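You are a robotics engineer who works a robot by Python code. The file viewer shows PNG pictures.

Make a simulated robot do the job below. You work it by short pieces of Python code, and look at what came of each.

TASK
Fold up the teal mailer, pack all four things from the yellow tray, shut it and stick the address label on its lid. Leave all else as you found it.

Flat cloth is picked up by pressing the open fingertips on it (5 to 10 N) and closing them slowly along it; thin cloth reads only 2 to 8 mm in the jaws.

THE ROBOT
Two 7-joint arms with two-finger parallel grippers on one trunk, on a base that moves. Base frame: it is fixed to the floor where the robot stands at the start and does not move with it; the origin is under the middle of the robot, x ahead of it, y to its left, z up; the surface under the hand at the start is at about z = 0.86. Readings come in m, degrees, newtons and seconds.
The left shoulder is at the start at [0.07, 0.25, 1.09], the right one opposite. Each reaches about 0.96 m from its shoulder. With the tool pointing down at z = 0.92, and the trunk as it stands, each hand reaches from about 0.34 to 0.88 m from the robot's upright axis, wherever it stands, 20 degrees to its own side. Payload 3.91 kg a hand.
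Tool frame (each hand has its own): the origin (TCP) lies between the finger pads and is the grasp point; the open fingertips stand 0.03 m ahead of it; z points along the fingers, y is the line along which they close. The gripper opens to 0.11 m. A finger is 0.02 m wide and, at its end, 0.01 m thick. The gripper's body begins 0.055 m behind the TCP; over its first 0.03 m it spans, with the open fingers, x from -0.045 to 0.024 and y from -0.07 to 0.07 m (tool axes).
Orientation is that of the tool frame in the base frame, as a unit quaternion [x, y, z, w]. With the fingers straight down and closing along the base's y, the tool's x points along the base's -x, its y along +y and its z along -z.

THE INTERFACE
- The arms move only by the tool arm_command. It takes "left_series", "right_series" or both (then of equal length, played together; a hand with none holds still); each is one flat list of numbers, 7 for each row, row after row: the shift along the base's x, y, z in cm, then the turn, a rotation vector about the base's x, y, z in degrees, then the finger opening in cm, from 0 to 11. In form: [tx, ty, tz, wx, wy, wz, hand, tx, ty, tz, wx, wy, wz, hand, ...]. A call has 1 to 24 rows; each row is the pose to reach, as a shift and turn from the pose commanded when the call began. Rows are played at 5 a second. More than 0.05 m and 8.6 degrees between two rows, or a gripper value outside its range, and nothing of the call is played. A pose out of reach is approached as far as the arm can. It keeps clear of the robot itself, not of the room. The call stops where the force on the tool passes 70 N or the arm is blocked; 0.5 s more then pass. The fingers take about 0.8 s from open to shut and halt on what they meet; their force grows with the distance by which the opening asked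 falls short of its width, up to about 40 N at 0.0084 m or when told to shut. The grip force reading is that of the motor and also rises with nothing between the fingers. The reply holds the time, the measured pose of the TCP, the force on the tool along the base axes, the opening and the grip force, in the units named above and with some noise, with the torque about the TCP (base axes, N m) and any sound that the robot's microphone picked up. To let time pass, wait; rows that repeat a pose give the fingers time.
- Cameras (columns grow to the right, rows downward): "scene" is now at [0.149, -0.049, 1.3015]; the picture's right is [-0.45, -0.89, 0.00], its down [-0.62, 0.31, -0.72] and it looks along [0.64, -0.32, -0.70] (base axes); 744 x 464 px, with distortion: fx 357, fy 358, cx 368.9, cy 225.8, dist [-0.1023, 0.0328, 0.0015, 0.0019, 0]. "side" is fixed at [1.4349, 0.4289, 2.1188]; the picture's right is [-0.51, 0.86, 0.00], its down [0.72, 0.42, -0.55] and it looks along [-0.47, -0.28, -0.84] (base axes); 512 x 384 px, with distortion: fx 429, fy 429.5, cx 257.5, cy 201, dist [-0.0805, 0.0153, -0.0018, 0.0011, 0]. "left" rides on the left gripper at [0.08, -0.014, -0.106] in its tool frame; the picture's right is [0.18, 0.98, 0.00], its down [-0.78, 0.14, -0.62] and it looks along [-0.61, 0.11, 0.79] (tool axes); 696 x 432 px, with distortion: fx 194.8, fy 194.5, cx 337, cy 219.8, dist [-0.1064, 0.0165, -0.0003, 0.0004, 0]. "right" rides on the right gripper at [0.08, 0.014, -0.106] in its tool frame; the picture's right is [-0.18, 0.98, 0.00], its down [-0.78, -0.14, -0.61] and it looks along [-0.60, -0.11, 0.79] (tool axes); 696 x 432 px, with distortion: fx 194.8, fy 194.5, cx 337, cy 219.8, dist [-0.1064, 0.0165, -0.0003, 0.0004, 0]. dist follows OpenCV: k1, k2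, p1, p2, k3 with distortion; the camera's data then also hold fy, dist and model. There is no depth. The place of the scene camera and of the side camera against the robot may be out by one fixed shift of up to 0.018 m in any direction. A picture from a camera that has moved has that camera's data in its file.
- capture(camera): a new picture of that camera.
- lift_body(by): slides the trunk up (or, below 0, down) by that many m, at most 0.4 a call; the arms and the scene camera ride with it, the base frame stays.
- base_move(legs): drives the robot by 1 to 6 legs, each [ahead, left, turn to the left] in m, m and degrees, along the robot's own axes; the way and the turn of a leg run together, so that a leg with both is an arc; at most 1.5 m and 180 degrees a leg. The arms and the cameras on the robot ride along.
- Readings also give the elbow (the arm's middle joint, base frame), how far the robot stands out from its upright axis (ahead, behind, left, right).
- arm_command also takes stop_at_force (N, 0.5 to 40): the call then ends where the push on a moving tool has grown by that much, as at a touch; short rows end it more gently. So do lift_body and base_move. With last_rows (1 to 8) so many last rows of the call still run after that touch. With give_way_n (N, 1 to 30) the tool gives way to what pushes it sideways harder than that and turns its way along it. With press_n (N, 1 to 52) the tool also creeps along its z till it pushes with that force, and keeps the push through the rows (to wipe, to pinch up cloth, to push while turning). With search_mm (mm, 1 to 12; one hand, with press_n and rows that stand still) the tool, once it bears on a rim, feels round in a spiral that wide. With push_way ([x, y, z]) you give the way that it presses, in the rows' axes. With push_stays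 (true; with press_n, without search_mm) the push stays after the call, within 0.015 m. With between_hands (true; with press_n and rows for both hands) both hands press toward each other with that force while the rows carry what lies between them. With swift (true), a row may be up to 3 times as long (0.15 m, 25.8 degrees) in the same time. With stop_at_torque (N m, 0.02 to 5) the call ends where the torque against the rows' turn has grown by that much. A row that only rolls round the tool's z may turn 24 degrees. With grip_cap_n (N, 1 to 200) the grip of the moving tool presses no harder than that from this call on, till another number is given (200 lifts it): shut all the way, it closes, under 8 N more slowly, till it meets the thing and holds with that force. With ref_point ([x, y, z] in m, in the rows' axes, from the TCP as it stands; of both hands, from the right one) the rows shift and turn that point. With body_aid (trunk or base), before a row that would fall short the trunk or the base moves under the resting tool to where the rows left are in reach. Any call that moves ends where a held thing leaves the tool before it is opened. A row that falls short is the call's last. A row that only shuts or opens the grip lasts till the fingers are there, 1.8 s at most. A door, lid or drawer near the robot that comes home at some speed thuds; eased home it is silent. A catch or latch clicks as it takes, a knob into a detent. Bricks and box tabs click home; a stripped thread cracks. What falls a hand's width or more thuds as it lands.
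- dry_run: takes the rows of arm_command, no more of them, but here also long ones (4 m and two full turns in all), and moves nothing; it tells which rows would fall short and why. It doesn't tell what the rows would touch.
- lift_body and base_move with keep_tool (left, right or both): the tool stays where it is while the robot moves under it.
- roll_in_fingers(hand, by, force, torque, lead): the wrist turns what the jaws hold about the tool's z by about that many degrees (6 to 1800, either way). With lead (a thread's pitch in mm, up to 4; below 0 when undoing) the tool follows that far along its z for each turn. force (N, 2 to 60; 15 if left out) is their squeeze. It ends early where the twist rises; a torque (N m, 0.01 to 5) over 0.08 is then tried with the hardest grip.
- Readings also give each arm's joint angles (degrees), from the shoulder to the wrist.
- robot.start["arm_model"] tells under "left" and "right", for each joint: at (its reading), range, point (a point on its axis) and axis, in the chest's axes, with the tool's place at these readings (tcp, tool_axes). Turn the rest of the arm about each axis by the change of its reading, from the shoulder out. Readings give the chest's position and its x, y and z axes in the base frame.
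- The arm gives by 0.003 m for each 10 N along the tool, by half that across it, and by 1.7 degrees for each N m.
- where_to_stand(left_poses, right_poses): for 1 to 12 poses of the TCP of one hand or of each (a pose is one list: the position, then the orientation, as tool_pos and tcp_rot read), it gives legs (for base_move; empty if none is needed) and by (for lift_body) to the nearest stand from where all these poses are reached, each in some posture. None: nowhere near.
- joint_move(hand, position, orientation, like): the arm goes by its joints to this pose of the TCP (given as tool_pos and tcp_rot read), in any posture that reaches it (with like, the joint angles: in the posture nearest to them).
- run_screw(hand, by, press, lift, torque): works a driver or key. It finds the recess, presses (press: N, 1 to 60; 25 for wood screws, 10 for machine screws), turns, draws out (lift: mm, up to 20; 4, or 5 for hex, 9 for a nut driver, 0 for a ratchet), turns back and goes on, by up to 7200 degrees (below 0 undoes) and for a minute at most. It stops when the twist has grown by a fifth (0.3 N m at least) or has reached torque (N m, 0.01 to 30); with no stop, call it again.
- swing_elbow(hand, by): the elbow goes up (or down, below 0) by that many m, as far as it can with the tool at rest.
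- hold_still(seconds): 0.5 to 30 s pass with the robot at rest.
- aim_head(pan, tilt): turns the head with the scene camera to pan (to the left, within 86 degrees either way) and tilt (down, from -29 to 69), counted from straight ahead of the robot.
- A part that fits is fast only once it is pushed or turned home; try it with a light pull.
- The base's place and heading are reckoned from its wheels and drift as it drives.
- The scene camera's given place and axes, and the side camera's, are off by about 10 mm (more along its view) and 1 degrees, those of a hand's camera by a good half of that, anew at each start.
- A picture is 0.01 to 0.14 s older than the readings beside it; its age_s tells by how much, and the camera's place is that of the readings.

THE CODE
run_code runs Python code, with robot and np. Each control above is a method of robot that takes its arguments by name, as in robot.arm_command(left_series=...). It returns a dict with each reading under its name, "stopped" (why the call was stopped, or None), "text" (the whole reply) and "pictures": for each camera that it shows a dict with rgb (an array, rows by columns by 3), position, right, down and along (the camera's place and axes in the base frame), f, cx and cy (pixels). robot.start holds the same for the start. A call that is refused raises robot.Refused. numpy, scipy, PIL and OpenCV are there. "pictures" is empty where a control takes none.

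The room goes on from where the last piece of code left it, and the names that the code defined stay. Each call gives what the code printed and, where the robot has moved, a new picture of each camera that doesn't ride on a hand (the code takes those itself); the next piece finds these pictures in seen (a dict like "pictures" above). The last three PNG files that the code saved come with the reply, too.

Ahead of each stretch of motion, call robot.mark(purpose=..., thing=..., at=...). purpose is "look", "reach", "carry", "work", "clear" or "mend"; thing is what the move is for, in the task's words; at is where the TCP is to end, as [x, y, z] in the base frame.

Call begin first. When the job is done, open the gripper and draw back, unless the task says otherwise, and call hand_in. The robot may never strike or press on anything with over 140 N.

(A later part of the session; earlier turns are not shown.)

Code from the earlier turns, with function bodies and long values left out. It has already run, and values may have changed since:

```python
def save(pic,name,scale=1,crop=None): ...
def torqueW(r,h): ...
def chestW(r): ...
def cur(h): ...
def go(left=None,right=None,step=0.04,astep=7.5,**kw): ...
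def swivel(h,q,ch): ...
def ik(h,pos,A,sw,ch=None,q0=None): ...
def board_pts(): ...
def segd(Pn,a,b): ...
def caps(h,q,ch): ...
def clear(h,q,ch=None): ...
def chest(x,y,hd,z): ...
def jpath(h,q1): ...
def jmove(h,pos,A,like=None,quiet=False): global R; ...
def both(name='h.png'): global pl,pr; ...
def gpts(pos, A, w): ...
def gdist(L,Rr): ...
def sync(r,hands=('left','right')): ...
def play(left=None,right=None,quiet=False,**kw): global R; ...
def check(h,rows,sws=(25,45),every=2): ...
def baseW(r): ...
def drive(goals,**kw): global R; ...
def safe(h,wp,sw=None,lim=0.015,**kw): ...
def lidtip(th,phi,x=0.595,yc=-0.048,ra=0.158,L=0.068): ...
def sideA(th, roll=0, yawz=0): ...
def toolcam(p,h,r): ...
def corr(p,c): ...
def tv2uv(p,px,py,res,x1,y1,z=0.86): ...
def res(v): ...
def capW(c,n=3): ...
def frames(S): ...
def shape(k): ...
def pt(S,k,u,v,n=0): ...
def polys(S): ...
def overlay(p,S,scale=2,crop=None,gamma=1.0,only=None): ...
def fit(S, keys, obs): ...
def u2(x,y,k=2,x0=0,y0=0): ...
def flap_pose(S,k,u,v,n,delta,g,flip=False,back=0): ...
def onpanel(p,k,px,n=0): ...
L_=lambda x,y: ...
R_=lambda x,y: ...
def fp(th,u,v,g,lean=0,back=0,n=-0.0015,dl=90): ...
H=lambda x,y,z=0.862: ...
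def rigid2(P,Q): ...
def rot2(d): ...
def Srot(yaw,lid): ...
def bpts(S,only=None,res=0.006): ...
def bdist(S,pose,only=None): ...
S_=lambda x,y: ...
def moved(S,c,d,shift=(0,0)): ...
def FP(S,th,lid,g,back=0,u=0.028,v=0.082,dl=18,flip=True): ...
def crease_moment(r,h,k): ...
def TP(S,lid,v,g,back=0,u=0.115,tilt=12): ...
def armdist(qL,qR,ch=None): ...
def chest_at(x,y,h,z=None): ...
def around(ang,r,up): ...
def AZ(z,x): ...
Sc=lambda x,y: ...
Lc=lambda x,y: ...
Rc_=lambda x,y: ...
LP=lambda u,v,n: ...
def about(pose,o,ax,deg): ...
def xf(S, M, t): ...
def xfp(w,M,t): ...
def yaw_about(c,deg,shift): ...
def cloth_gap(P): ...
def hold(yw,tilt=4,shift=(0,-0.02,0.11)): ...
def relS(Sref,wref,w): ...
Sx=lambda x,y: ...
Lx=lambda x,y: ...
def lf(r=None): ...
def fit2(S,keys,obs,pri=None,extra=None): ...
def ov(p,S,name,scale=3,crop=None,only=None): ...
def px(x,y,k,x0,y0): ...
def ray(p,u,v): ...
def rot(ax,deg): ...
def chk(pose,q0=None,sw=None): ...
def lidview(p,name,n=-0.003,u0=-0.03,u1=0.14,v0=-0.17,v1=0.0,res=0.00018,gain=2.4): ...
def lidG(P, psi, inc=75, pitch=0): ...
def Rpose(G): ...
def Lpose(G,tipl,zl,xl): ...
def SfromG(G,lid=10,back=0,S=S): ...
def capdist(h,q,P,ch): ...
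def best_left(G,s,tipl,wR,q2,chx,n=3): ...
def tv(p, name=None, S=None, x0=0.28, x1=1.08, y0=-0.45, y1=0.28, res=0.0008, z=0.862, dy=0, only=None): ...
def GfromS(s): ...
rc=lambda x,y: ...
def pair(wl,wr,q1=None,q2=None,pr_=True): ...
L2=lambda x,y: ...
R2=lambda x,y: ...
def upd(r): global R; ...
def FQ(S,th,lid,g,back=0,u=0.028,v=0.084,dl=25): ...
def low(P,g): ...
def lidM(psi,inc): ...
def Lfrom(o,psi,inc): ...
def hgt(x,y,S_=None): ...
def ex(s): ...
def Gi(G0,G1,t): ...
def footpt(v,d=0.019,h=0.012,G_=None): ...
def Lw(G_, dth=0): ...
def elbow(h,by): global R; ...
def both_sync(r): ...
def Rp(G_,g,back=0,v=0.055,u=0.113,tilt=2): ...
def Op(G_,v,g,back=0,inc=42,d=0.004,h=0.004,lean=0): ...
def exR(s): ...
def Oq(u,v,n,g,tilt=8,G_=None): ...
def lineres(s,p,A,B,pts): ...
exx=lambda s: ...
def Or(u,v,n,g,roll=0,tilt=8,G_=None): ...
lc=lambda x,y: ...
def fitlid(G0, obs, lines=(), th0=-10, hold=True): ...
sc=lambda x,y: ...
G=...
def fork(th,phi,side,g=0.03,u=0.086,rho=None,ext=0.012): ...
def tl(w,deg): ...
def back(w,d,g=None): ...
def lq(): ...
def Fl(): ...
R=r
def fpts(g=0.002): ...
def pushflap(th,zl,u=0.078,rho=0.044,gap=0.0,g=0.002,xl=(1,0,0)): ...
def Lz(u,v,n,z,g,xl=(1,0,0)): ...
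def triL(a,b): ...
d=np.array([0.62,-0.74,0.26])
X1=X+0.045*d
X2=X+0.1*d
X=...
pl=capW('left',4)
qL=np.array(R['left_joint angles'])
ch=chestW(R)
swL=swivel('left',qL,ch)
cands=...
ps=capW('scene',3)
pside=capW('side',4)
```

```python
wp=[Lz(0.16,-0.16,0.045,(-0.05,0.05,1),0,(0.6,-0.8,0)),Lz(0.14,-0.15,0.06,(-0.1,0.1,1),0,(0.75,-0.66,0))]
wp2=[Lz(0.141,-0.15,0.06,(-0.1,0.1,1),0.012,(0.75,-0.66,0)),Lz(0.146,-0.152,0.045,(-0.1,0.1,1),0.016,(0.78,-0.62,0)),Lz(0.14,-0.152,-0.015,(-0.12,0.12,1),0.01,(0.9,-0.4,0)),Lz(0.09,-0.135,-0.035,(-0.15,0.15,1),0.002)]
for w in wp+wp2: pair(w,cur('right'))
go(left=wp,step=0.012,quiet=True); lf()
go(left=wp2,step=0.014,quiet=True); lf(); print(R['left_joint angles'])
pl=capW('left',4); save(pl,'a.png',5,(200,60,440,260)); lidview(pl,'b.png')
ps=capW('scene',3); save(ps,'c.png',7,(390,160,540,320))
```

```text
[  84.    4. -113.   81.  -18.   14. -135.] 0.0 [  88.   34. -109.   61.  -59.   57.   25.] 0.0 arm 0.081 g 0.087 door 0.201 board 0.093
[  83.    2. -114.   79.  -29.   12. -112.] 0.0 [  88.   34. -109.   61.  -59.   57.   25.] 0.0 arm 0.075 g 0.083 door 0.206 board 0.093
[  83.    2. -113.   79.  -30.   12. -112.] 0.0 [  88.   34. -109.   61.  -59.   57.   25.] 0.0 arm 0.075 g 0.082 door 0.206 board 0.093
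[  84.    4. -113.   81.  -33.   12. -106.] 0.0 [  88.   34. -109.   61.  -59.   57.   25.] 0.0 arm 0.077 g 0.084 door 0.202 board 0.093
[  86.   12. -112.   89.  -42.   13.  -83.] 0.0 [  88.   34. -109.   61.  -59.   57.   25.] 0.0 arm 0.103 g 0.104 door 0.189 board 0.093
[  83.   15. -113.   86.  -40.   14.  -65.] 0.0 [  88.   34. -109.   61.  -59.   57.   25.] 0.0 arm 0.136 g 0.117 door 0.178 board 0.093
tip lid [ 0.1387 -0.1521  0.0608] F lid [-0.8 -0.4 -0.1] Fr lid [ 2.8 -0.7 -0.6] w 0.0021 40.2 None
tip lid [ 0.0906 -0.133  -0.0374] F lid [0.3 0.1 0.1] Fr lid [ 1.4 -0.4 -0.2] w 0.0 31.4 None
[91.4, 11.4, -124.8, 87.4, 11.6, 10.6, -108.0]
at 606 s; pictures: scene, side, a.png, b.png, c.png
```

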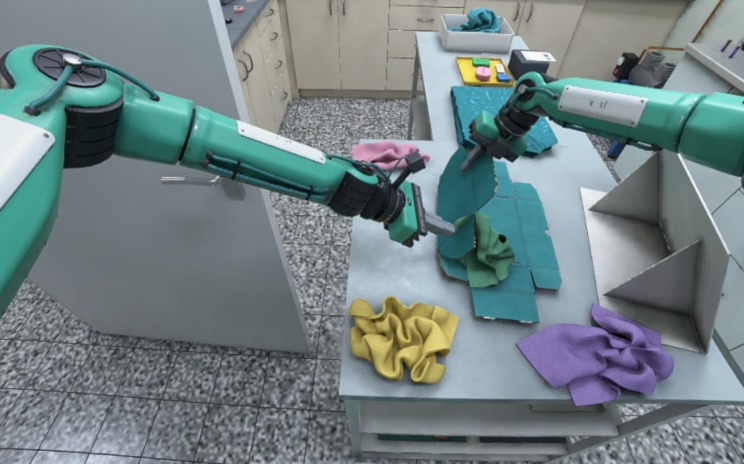

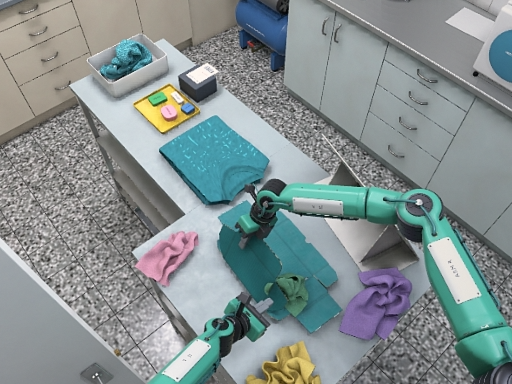

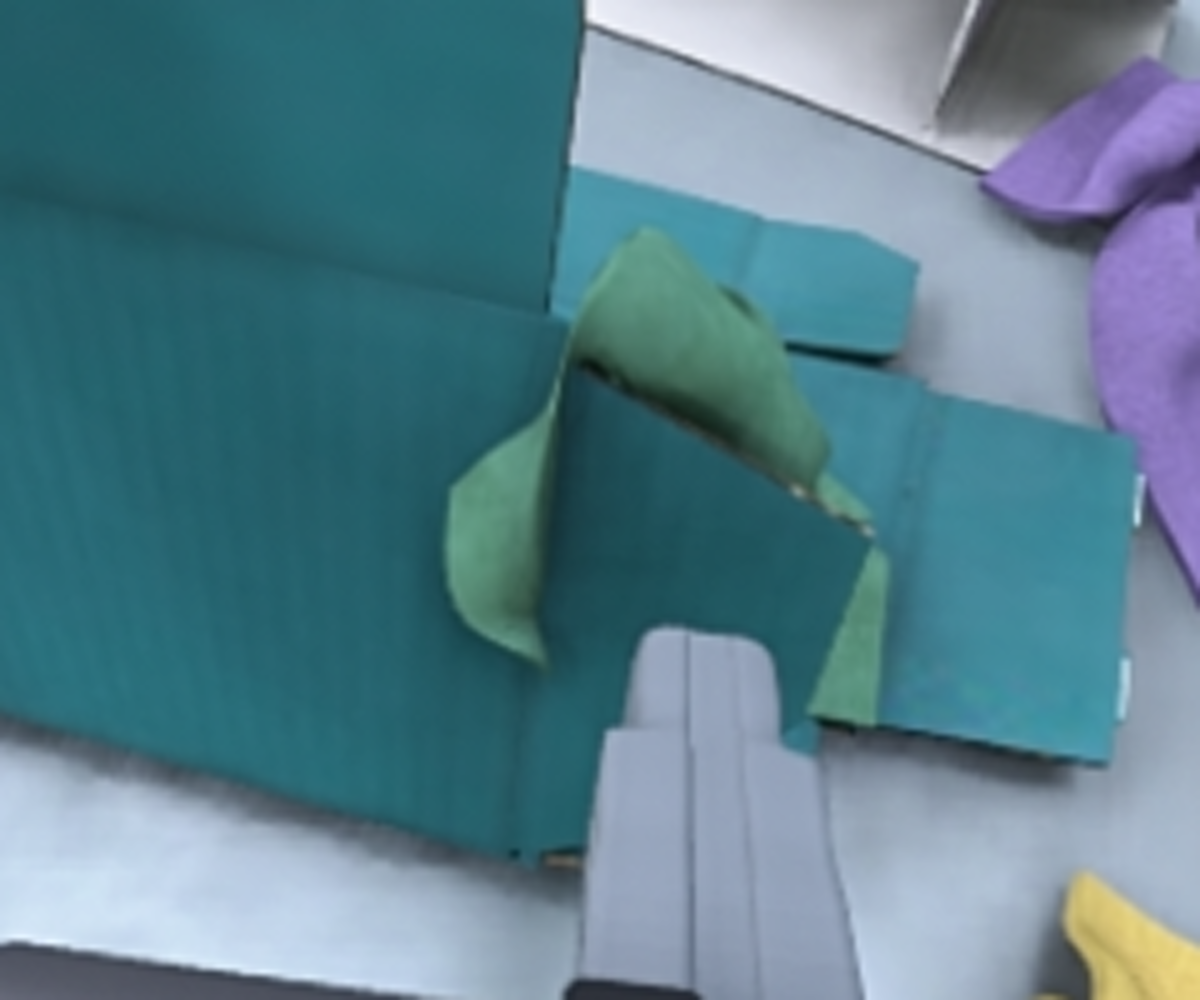

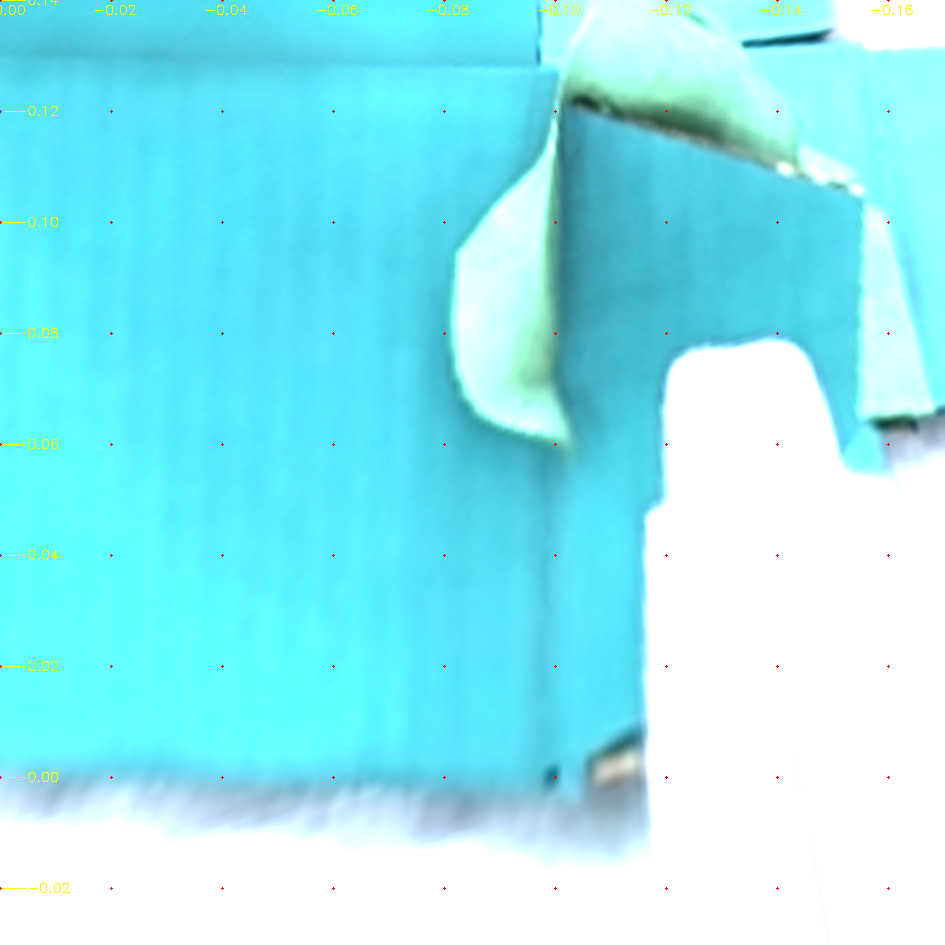

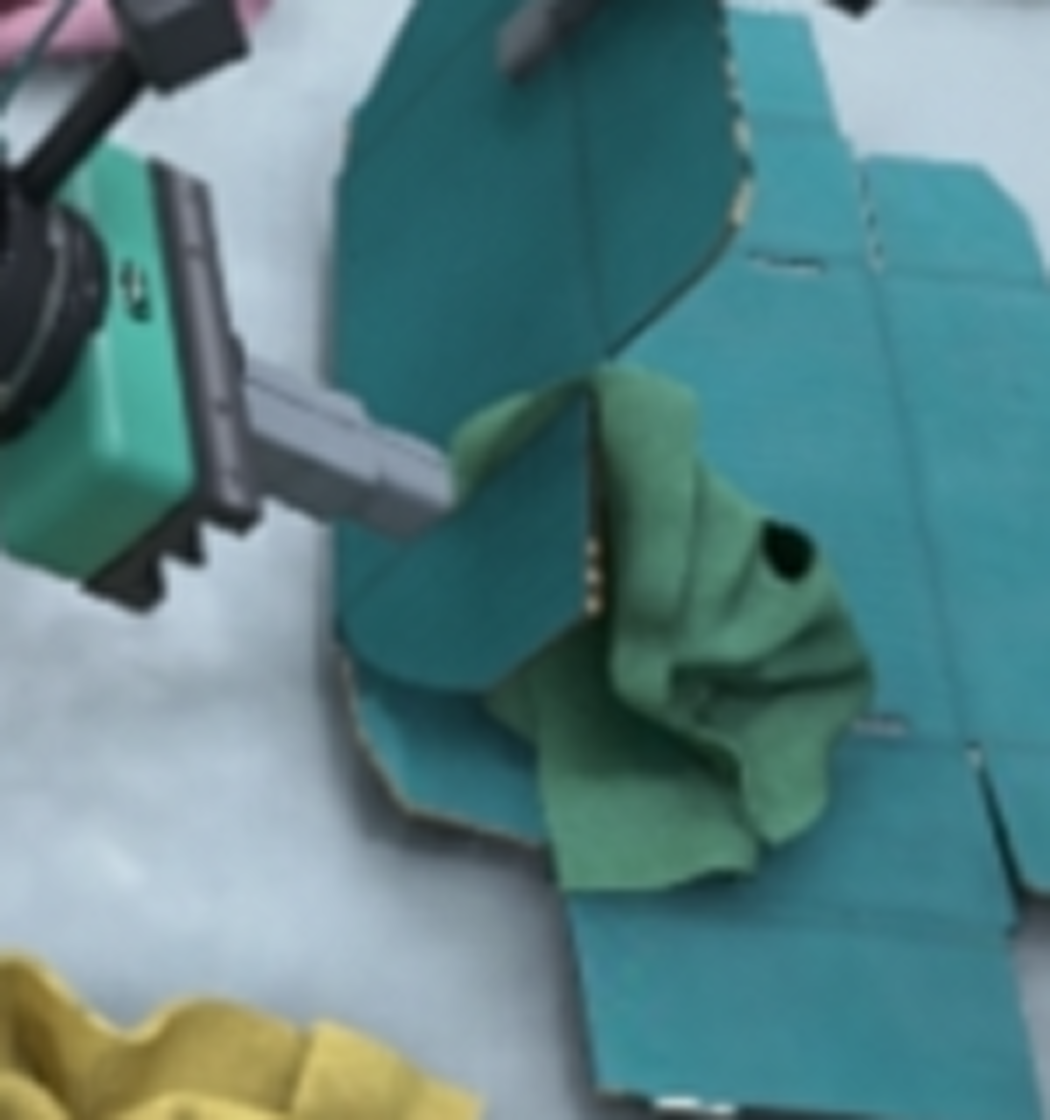

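```python
seq=[(-12,(-0.25,0.25,0.9),0.006),(-25,(-0.4,0.4,0.8),0),(-45,(-0.5,0.55,0.65),0),(-67,(-0.58,0.65,0.5),0),(-90,(-0.62,0.7,0.35),0),(-112,(-0.62,0.73,0.27),0),(-135,(-0.62,0.75,0.22),0)]
wpF=[pushflap(th,z,gap=gp) for th,z,gp in seq]
go(left=wpF[:4],step=0.011,astep=7,quiet=True); lf(); print(R['left_joint angles'],lq())
go(left=wpF[4:],step=0.008,astep=6,quiet=True); lf(); print(R['left_joint angles'],lq())
pl=capW('left',3); save(pl,'b.png',4,(200,60,500,300))
wp=[Lz(0.08,-0.11,0.05,(-0.62,0.7,0.35),0.002),Lz(0.08,-0.145,0.03,(-0.5,0.6,0.6),0.01),Lz(0.08,-0.14,-0.015,(-0.3,0.42,0.85),0.025)]
go(left=wp,step=0.014,astep=7,quiet=True); lf(); print(R['left_joint angles'],lq())
pA=capW('left',4); save(pA,'a.png',5,(230,60,470,260))
ps=capW('scene',3); save(ps,'c.png',7,(390,160,540,320))
```

```text
tip lid [ 0.078  -0.1286  0.042 ] F lid [-0.2 -0.6  0. ] Fr lid [ 2.8  1.  -0.2] w 0.0 30.8 None
[93.1, -14.1, -125.5, 85.9, 43.5, -52.4, -103.1] [ 0.078  -0.1296  0.0428]
tip lid [ 0.078  -0.0731  0.0426] F lid [ 0.5 -6.3 -0.2] Fr lid [ 1.1  6.8 -0.5] w 0.0 31.4 None
[79.1, -17.4, -113.6, 69.3, 36.3, -72.7, -105.9] [ 0.0771 -0.0765  0.0436]
tip lid [ 0.0802 -0.1392 -0.0137] F lid [-0.5  0.7 -0.5] Fr lid [ 1.5 -0.1 -1.8] w 0.0251 0.1 None
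[85.9, 10.5, -116.7, 96.3, 29.6, -23.6, -126.3] [ 0.0802 -0.1392 -0.0137]
at 615 s; pictures: scene, side, b.png, a.png, c.png
```

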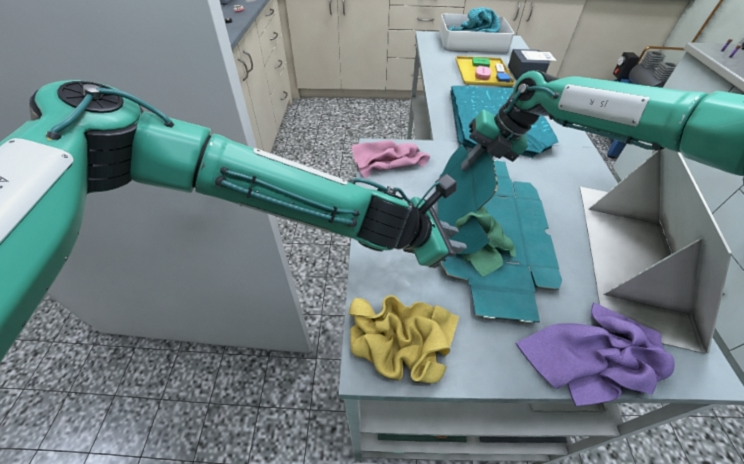

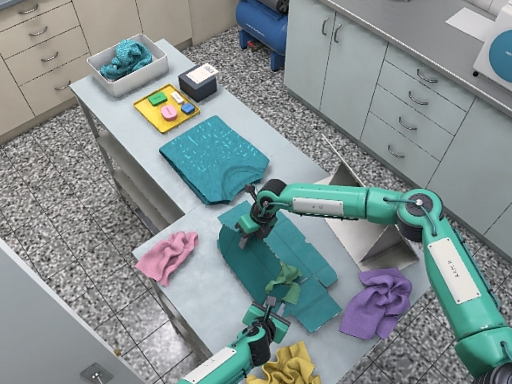

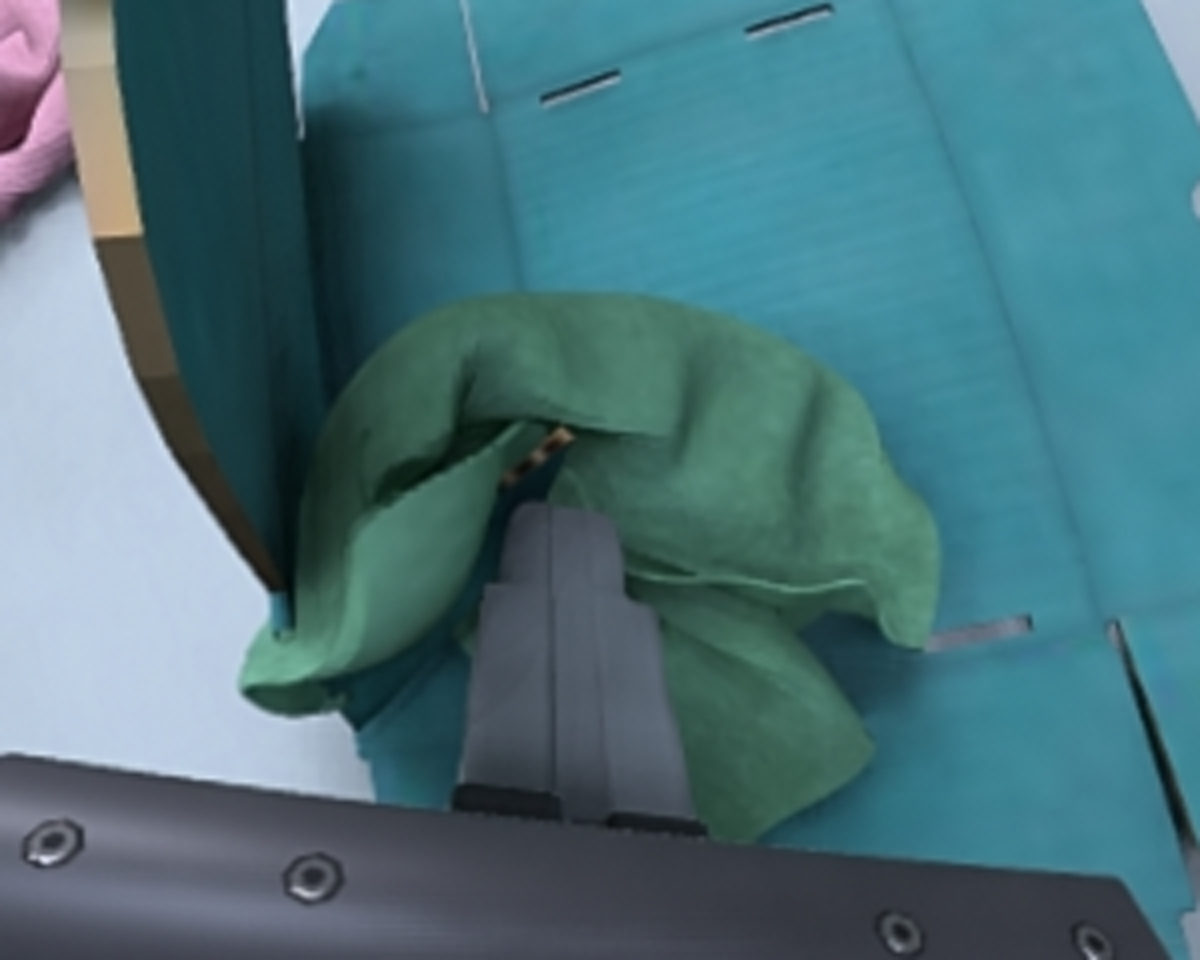

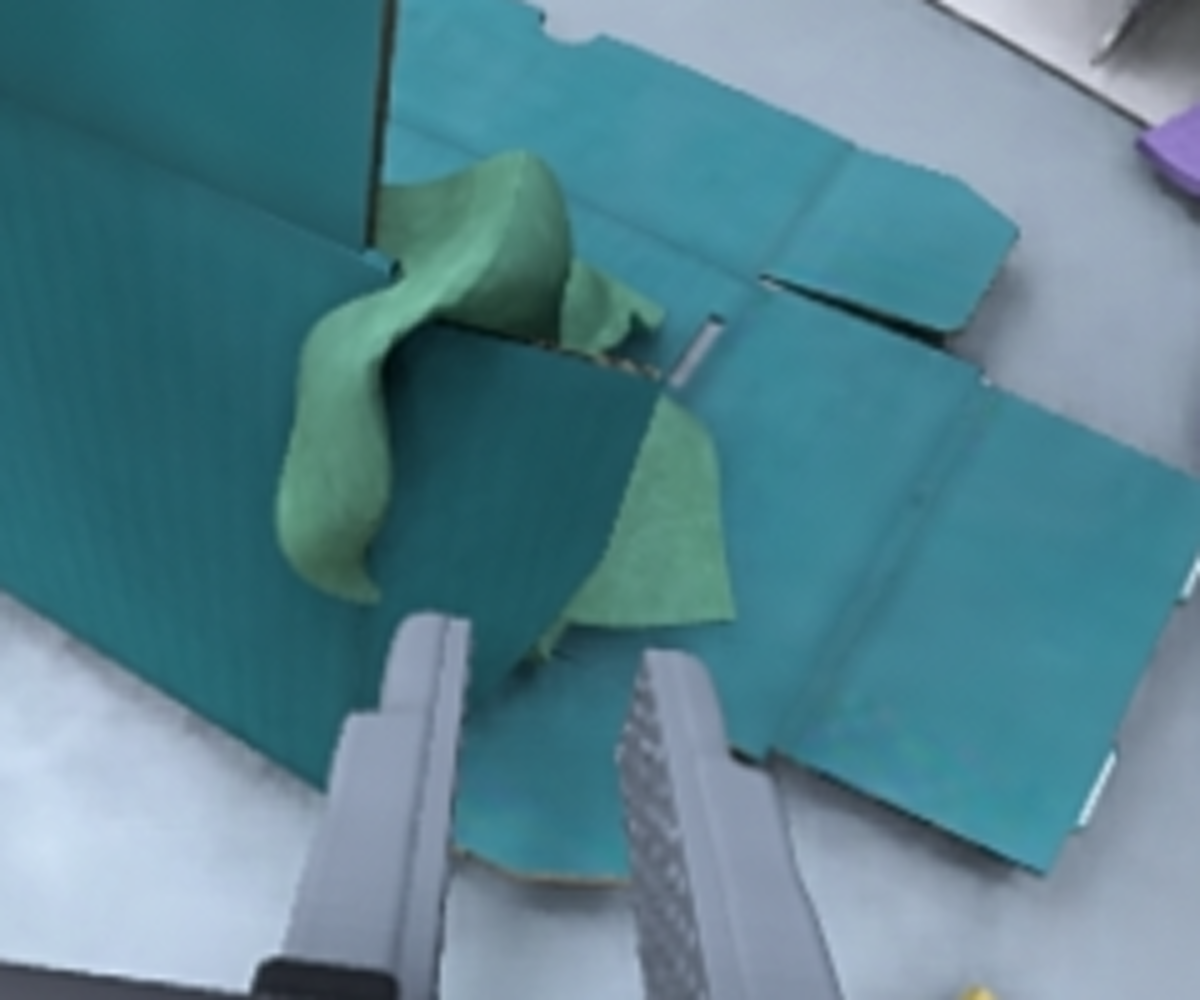

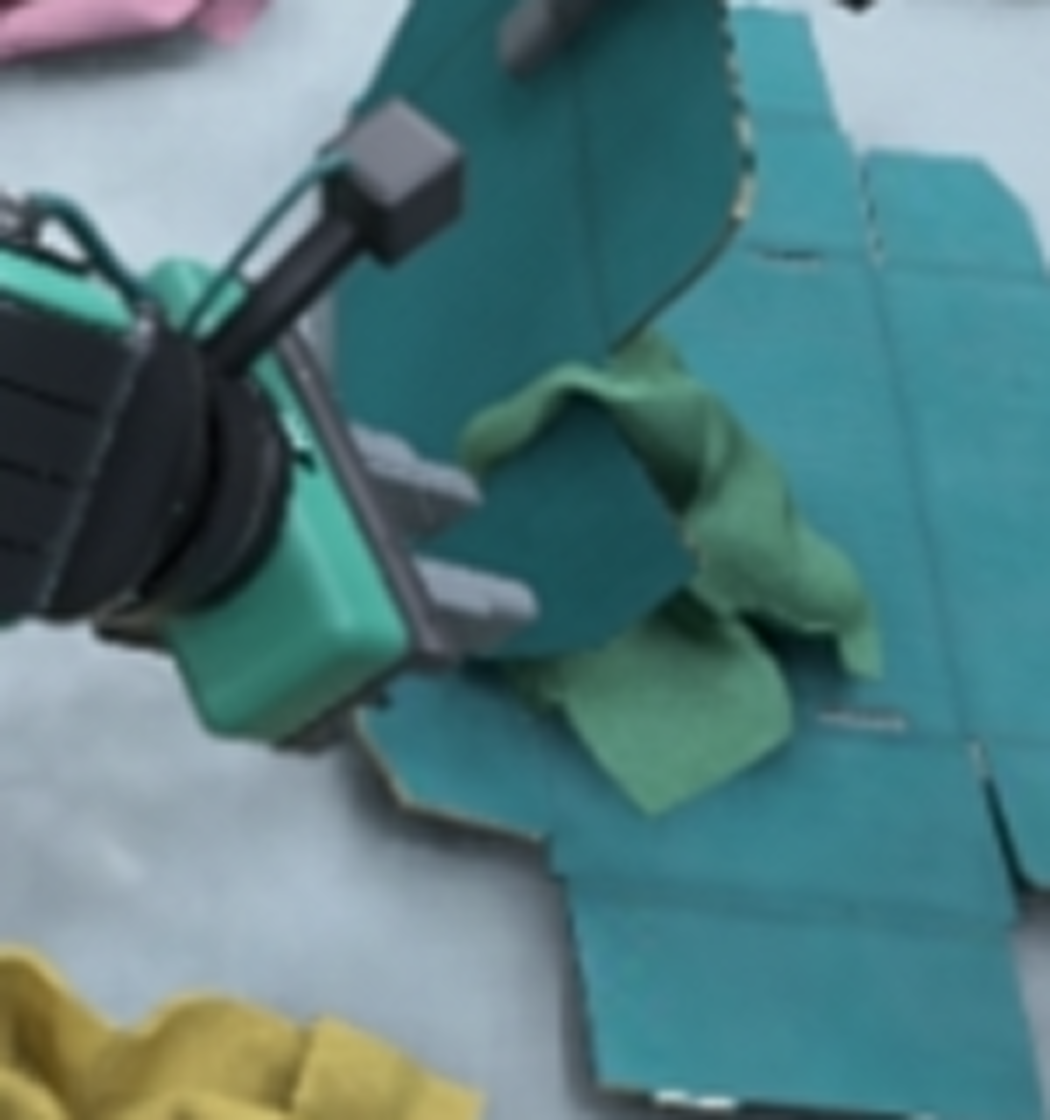

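```python
wp=[Lz(0.08,-0.115,-0.04,(-0.15,0.2,0.96),0.035),Or(0.08,-0.094,-0.034,0.04,0,0)]
go(left=wp,step=0.014,astep=6,quiet=True); lf(); print(R['left_joint angles'],lq())
pl=capW('left',4); save(pl,'a.png',6,(250,80,450,260)); lidview(pl,'b.png')
```

```text
tip lid [ 0.08  -0.094 -0.034] F lid [ 0.6 -0.3  0.6] Fr lid [ 1.1  0.6 -1.5] w 0.0396 0.0 None
[88.7, 5.8, -131.0, 69.5, 28.6, 35.5, -122.6] [ 0.0802 -0.0948 -0.0342]
at 617 s; pictures: scene, side, a.png, b.png
```

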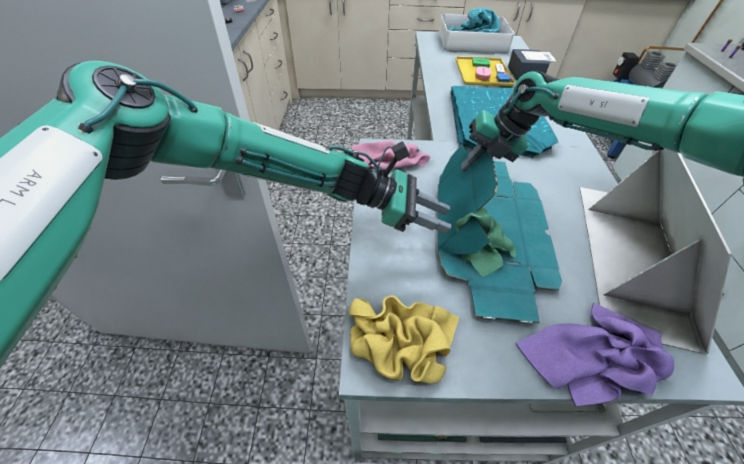

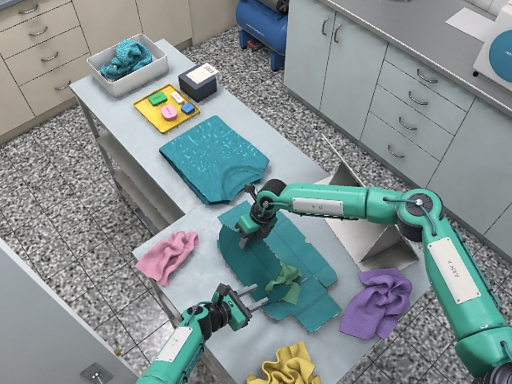

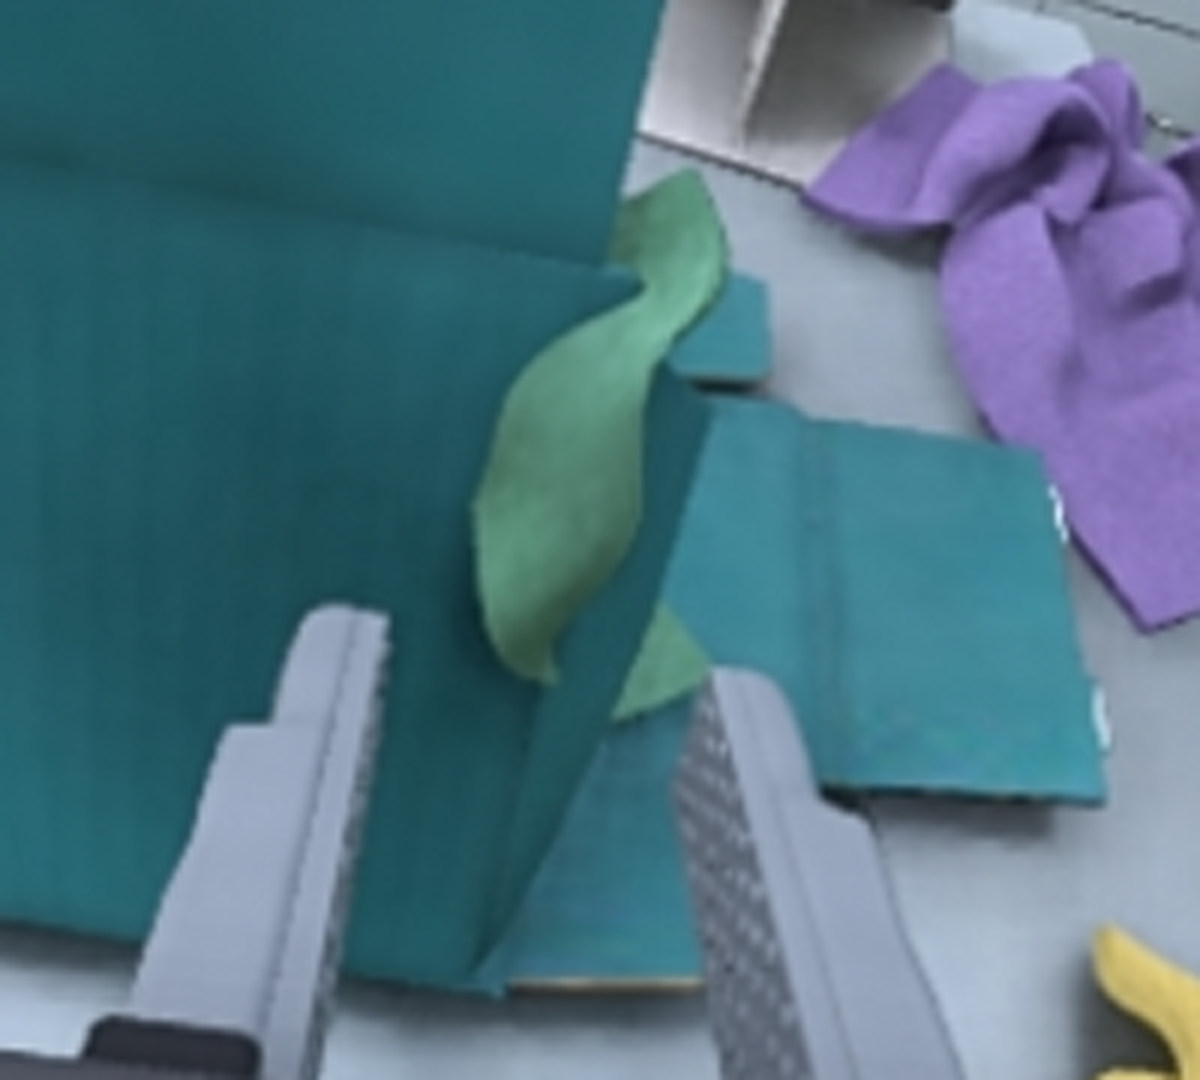

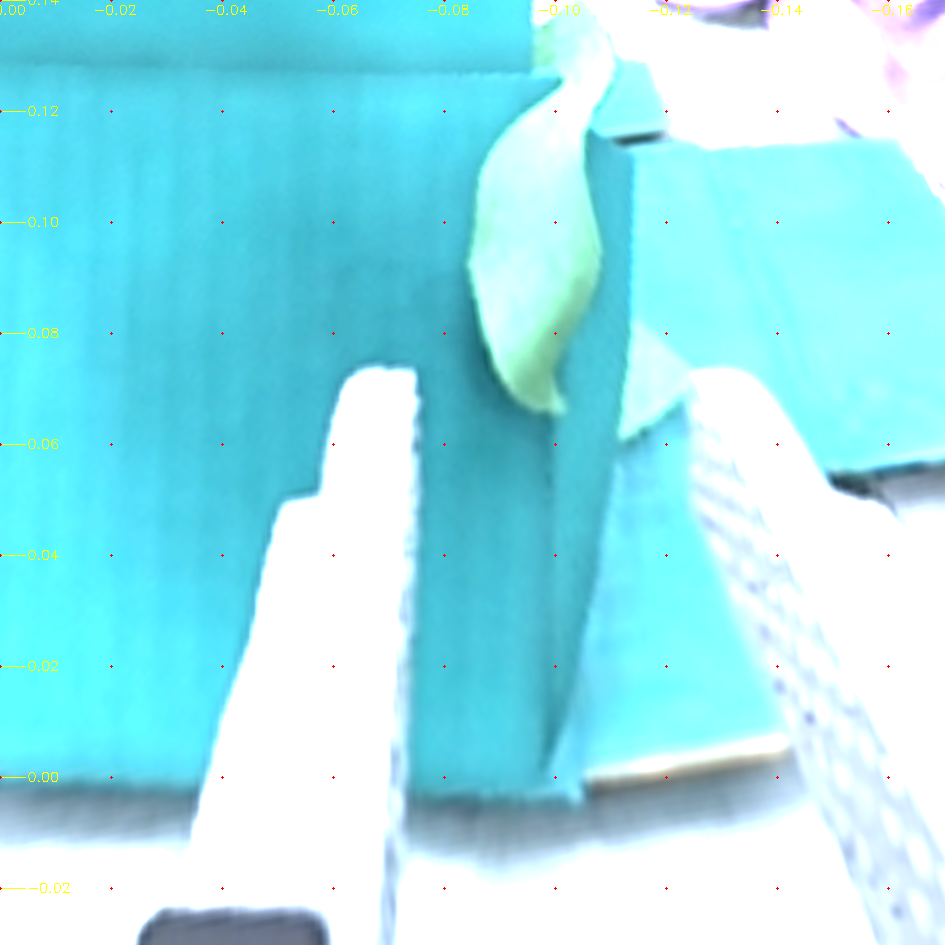

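```python
go(left=[Or(0.086,-0.095,-0.009,0.038,0,0)],step=0.012,quiet=True)
play(left=[Or(0.086,v_,-0.009,g,0,0) for g,v_ in ((0.026,-0.094),(0.014,-0.092),(0.004,-0.091),(0,-0.091),(0,-0.091))],quiet=True); lf()
go(left=[Or(0.093,-0.084,-0.009,0,-18,0),Or(0.105,-0.078,-0.009,0,-45,0),Or(0.114,-0.079,-0.009,0,-64,0)],step=0.004,astep=6,quiet=True,stop_at_force=7); lf()
pl=capW('left',4); save(pl,'a.png',4,(200,60,500,310)); lidview(pl,'b.png',u0=0,u1=0.16)
ps=capW('scene',3); save(ps,'c.png',7,(390,160,540,320))
```

```text
tip lid [ 0.086 -0.091 -0.009] F lid [ 1.  -9.6 -2.2] Fr lid [0.6 9.  0.1] w 0.002 40.2 None
tip lid [ 0.0894 -0.0936 -0.0054] F lid [-0.6 -1.8 -1.9] Fr lid [ 0.8  2.2 -0.2] w 0.0025 40.3 stopped in row 4 (left hand): the force on the tool changed by as much as was asked; the commanded pose now lies on the row's line, as far along as the tool got
at 621 s; pictures: scene, side, a.png, b.png, c.png
```

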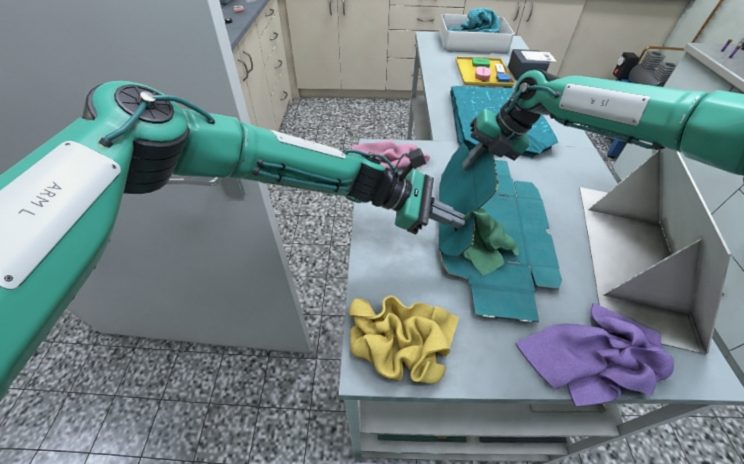

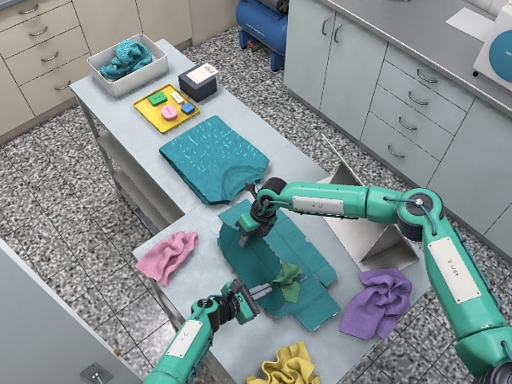

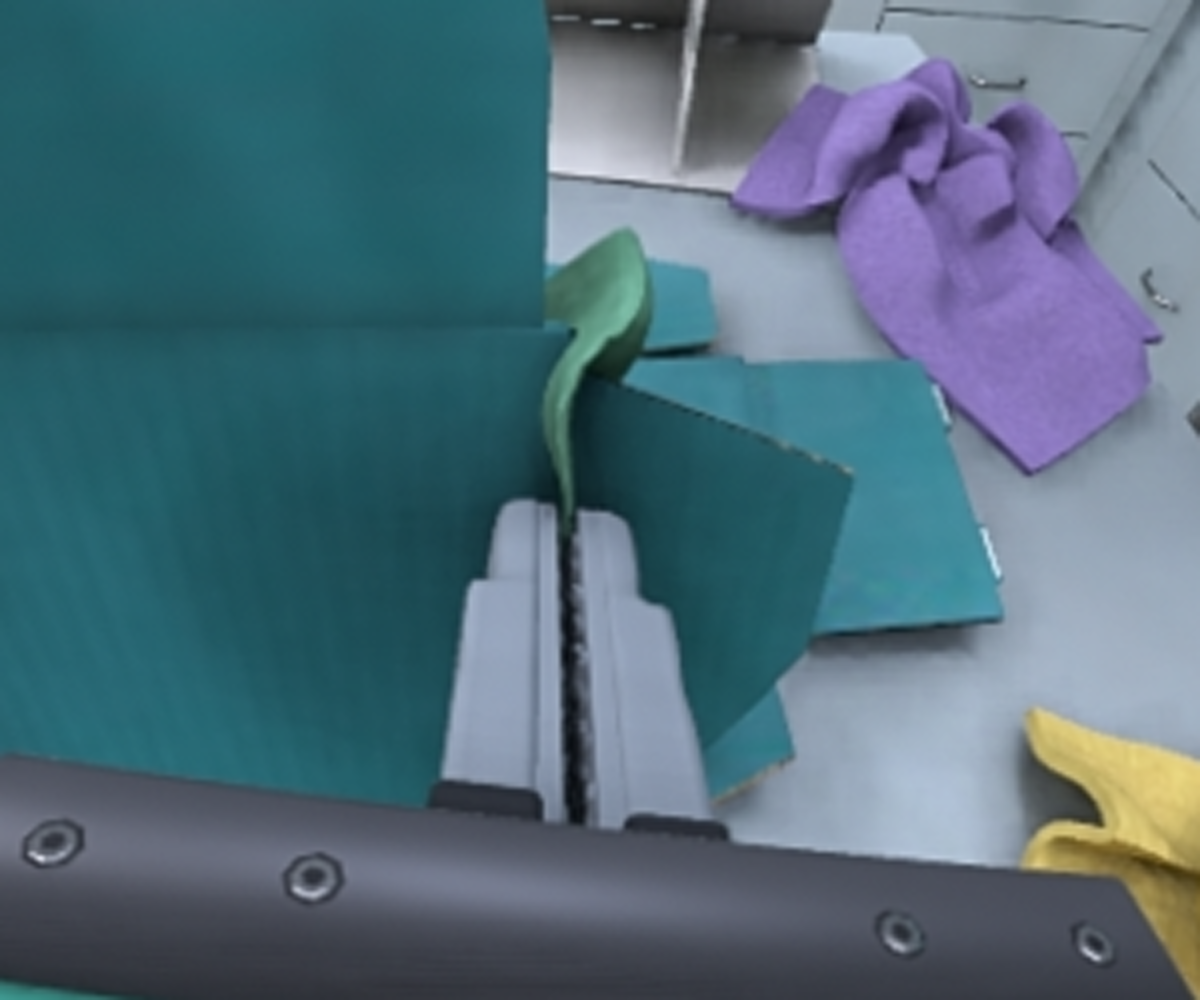

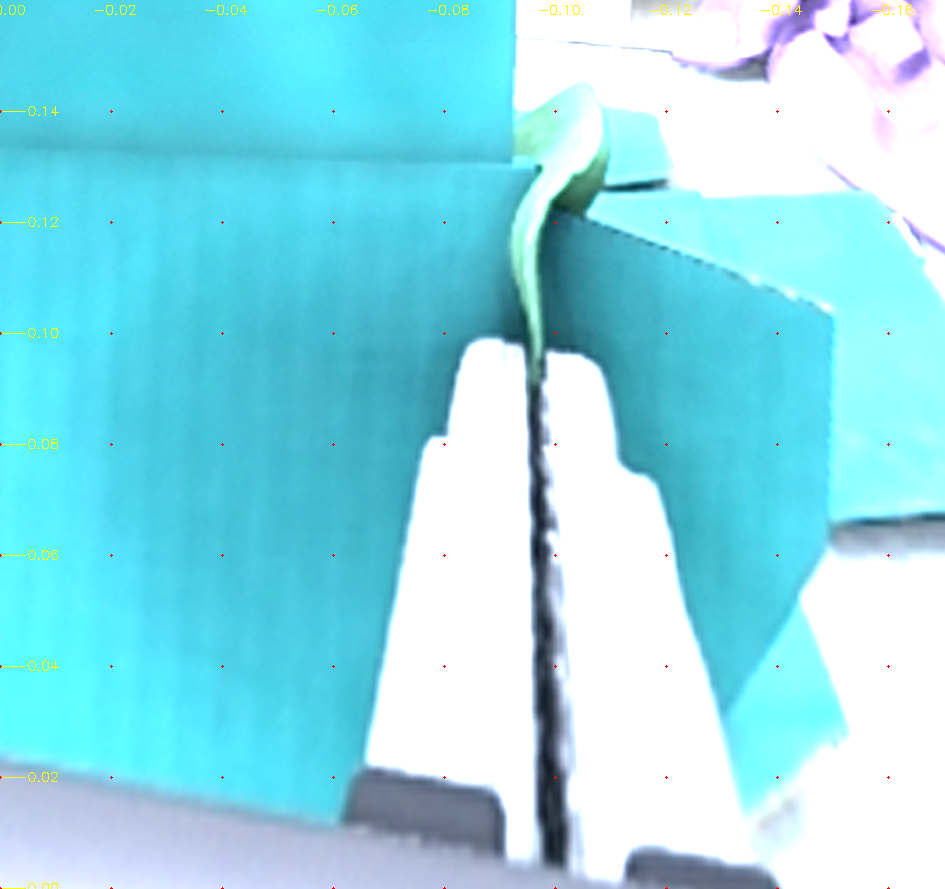

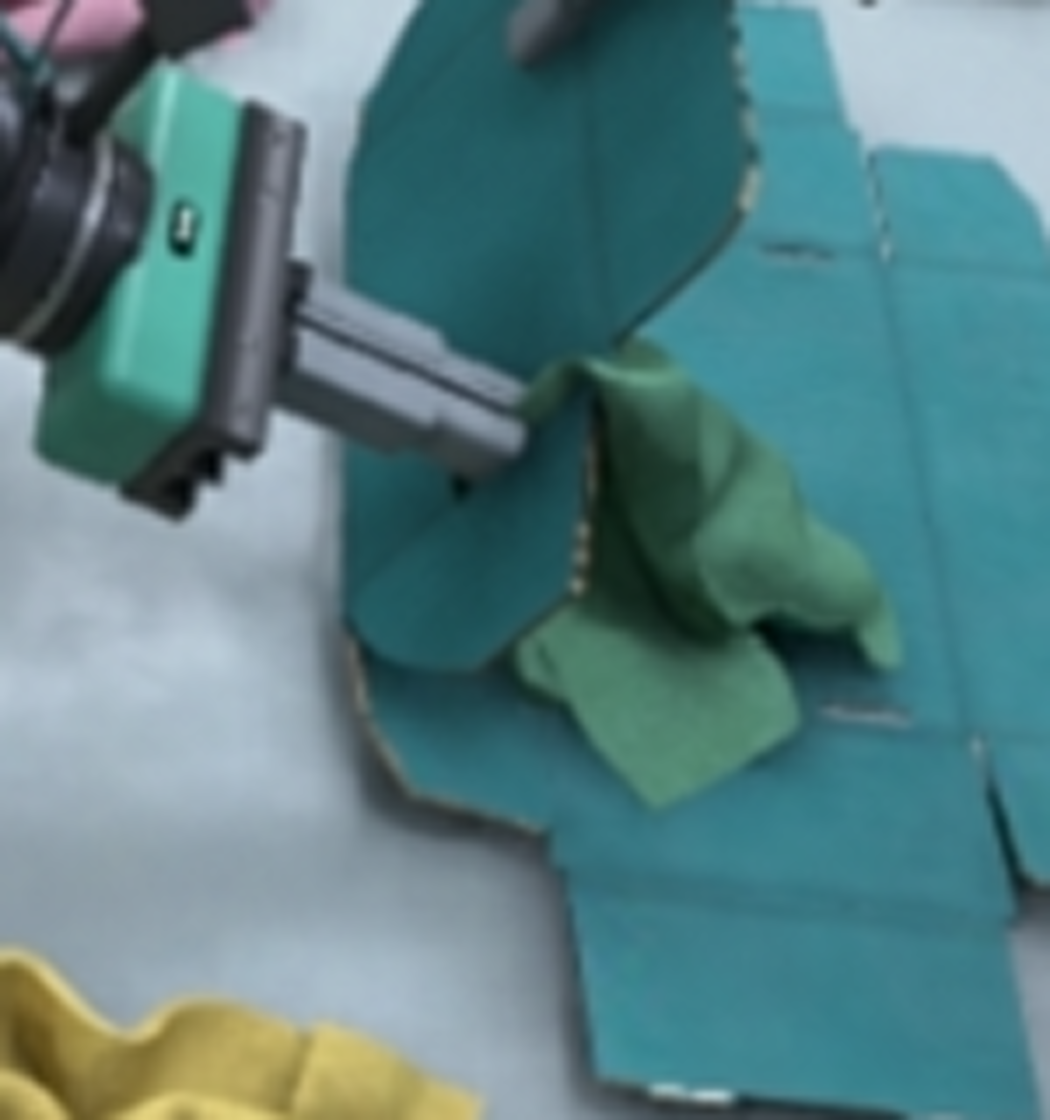

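```python
sync(R)
def Lb(u,v,n,phi,g=0,roll=0):
    p=np.radians(phi); r_=np.radians(roll); return Lz(u,v,n,(0,np.sin(p),np.cos(p)),g,(np.cos(r_),np.sin(r_)*np.cos(p),-np.sin(r_)*np.sin(p)))
go(left=[Lb(0.086,-0.099,-0.008,8)],right=[Rpose(G)],step=0.004,astep=5,quiet=True); lf()
go(left=[Lb(0.086,-0.103,-0.008,22)],step=0.004,astep=5,quiet=True); lf()
pl=capW('left',4); save(pl,'a.png',4,(200,60,500,310))
ps=capW('scene',3); save(ps,'c.png',7,(390,160,540,320))
```

```text
tip lid [ 0.086 -0.099 -0.008] F lid [0.2 3.1 1.2] Fr lid [ 1.6 -3.3 -0.9] w 0.002 39.9 None
tip lid [ 0.086 -0.103 -0.008] F lid [1.1 6.9 0.8] Fr lid [ 1.7 -7.  -1.7] w 0.0021 39.6 None
at 624 s; pictures: scene, side, a.png, c.png
```

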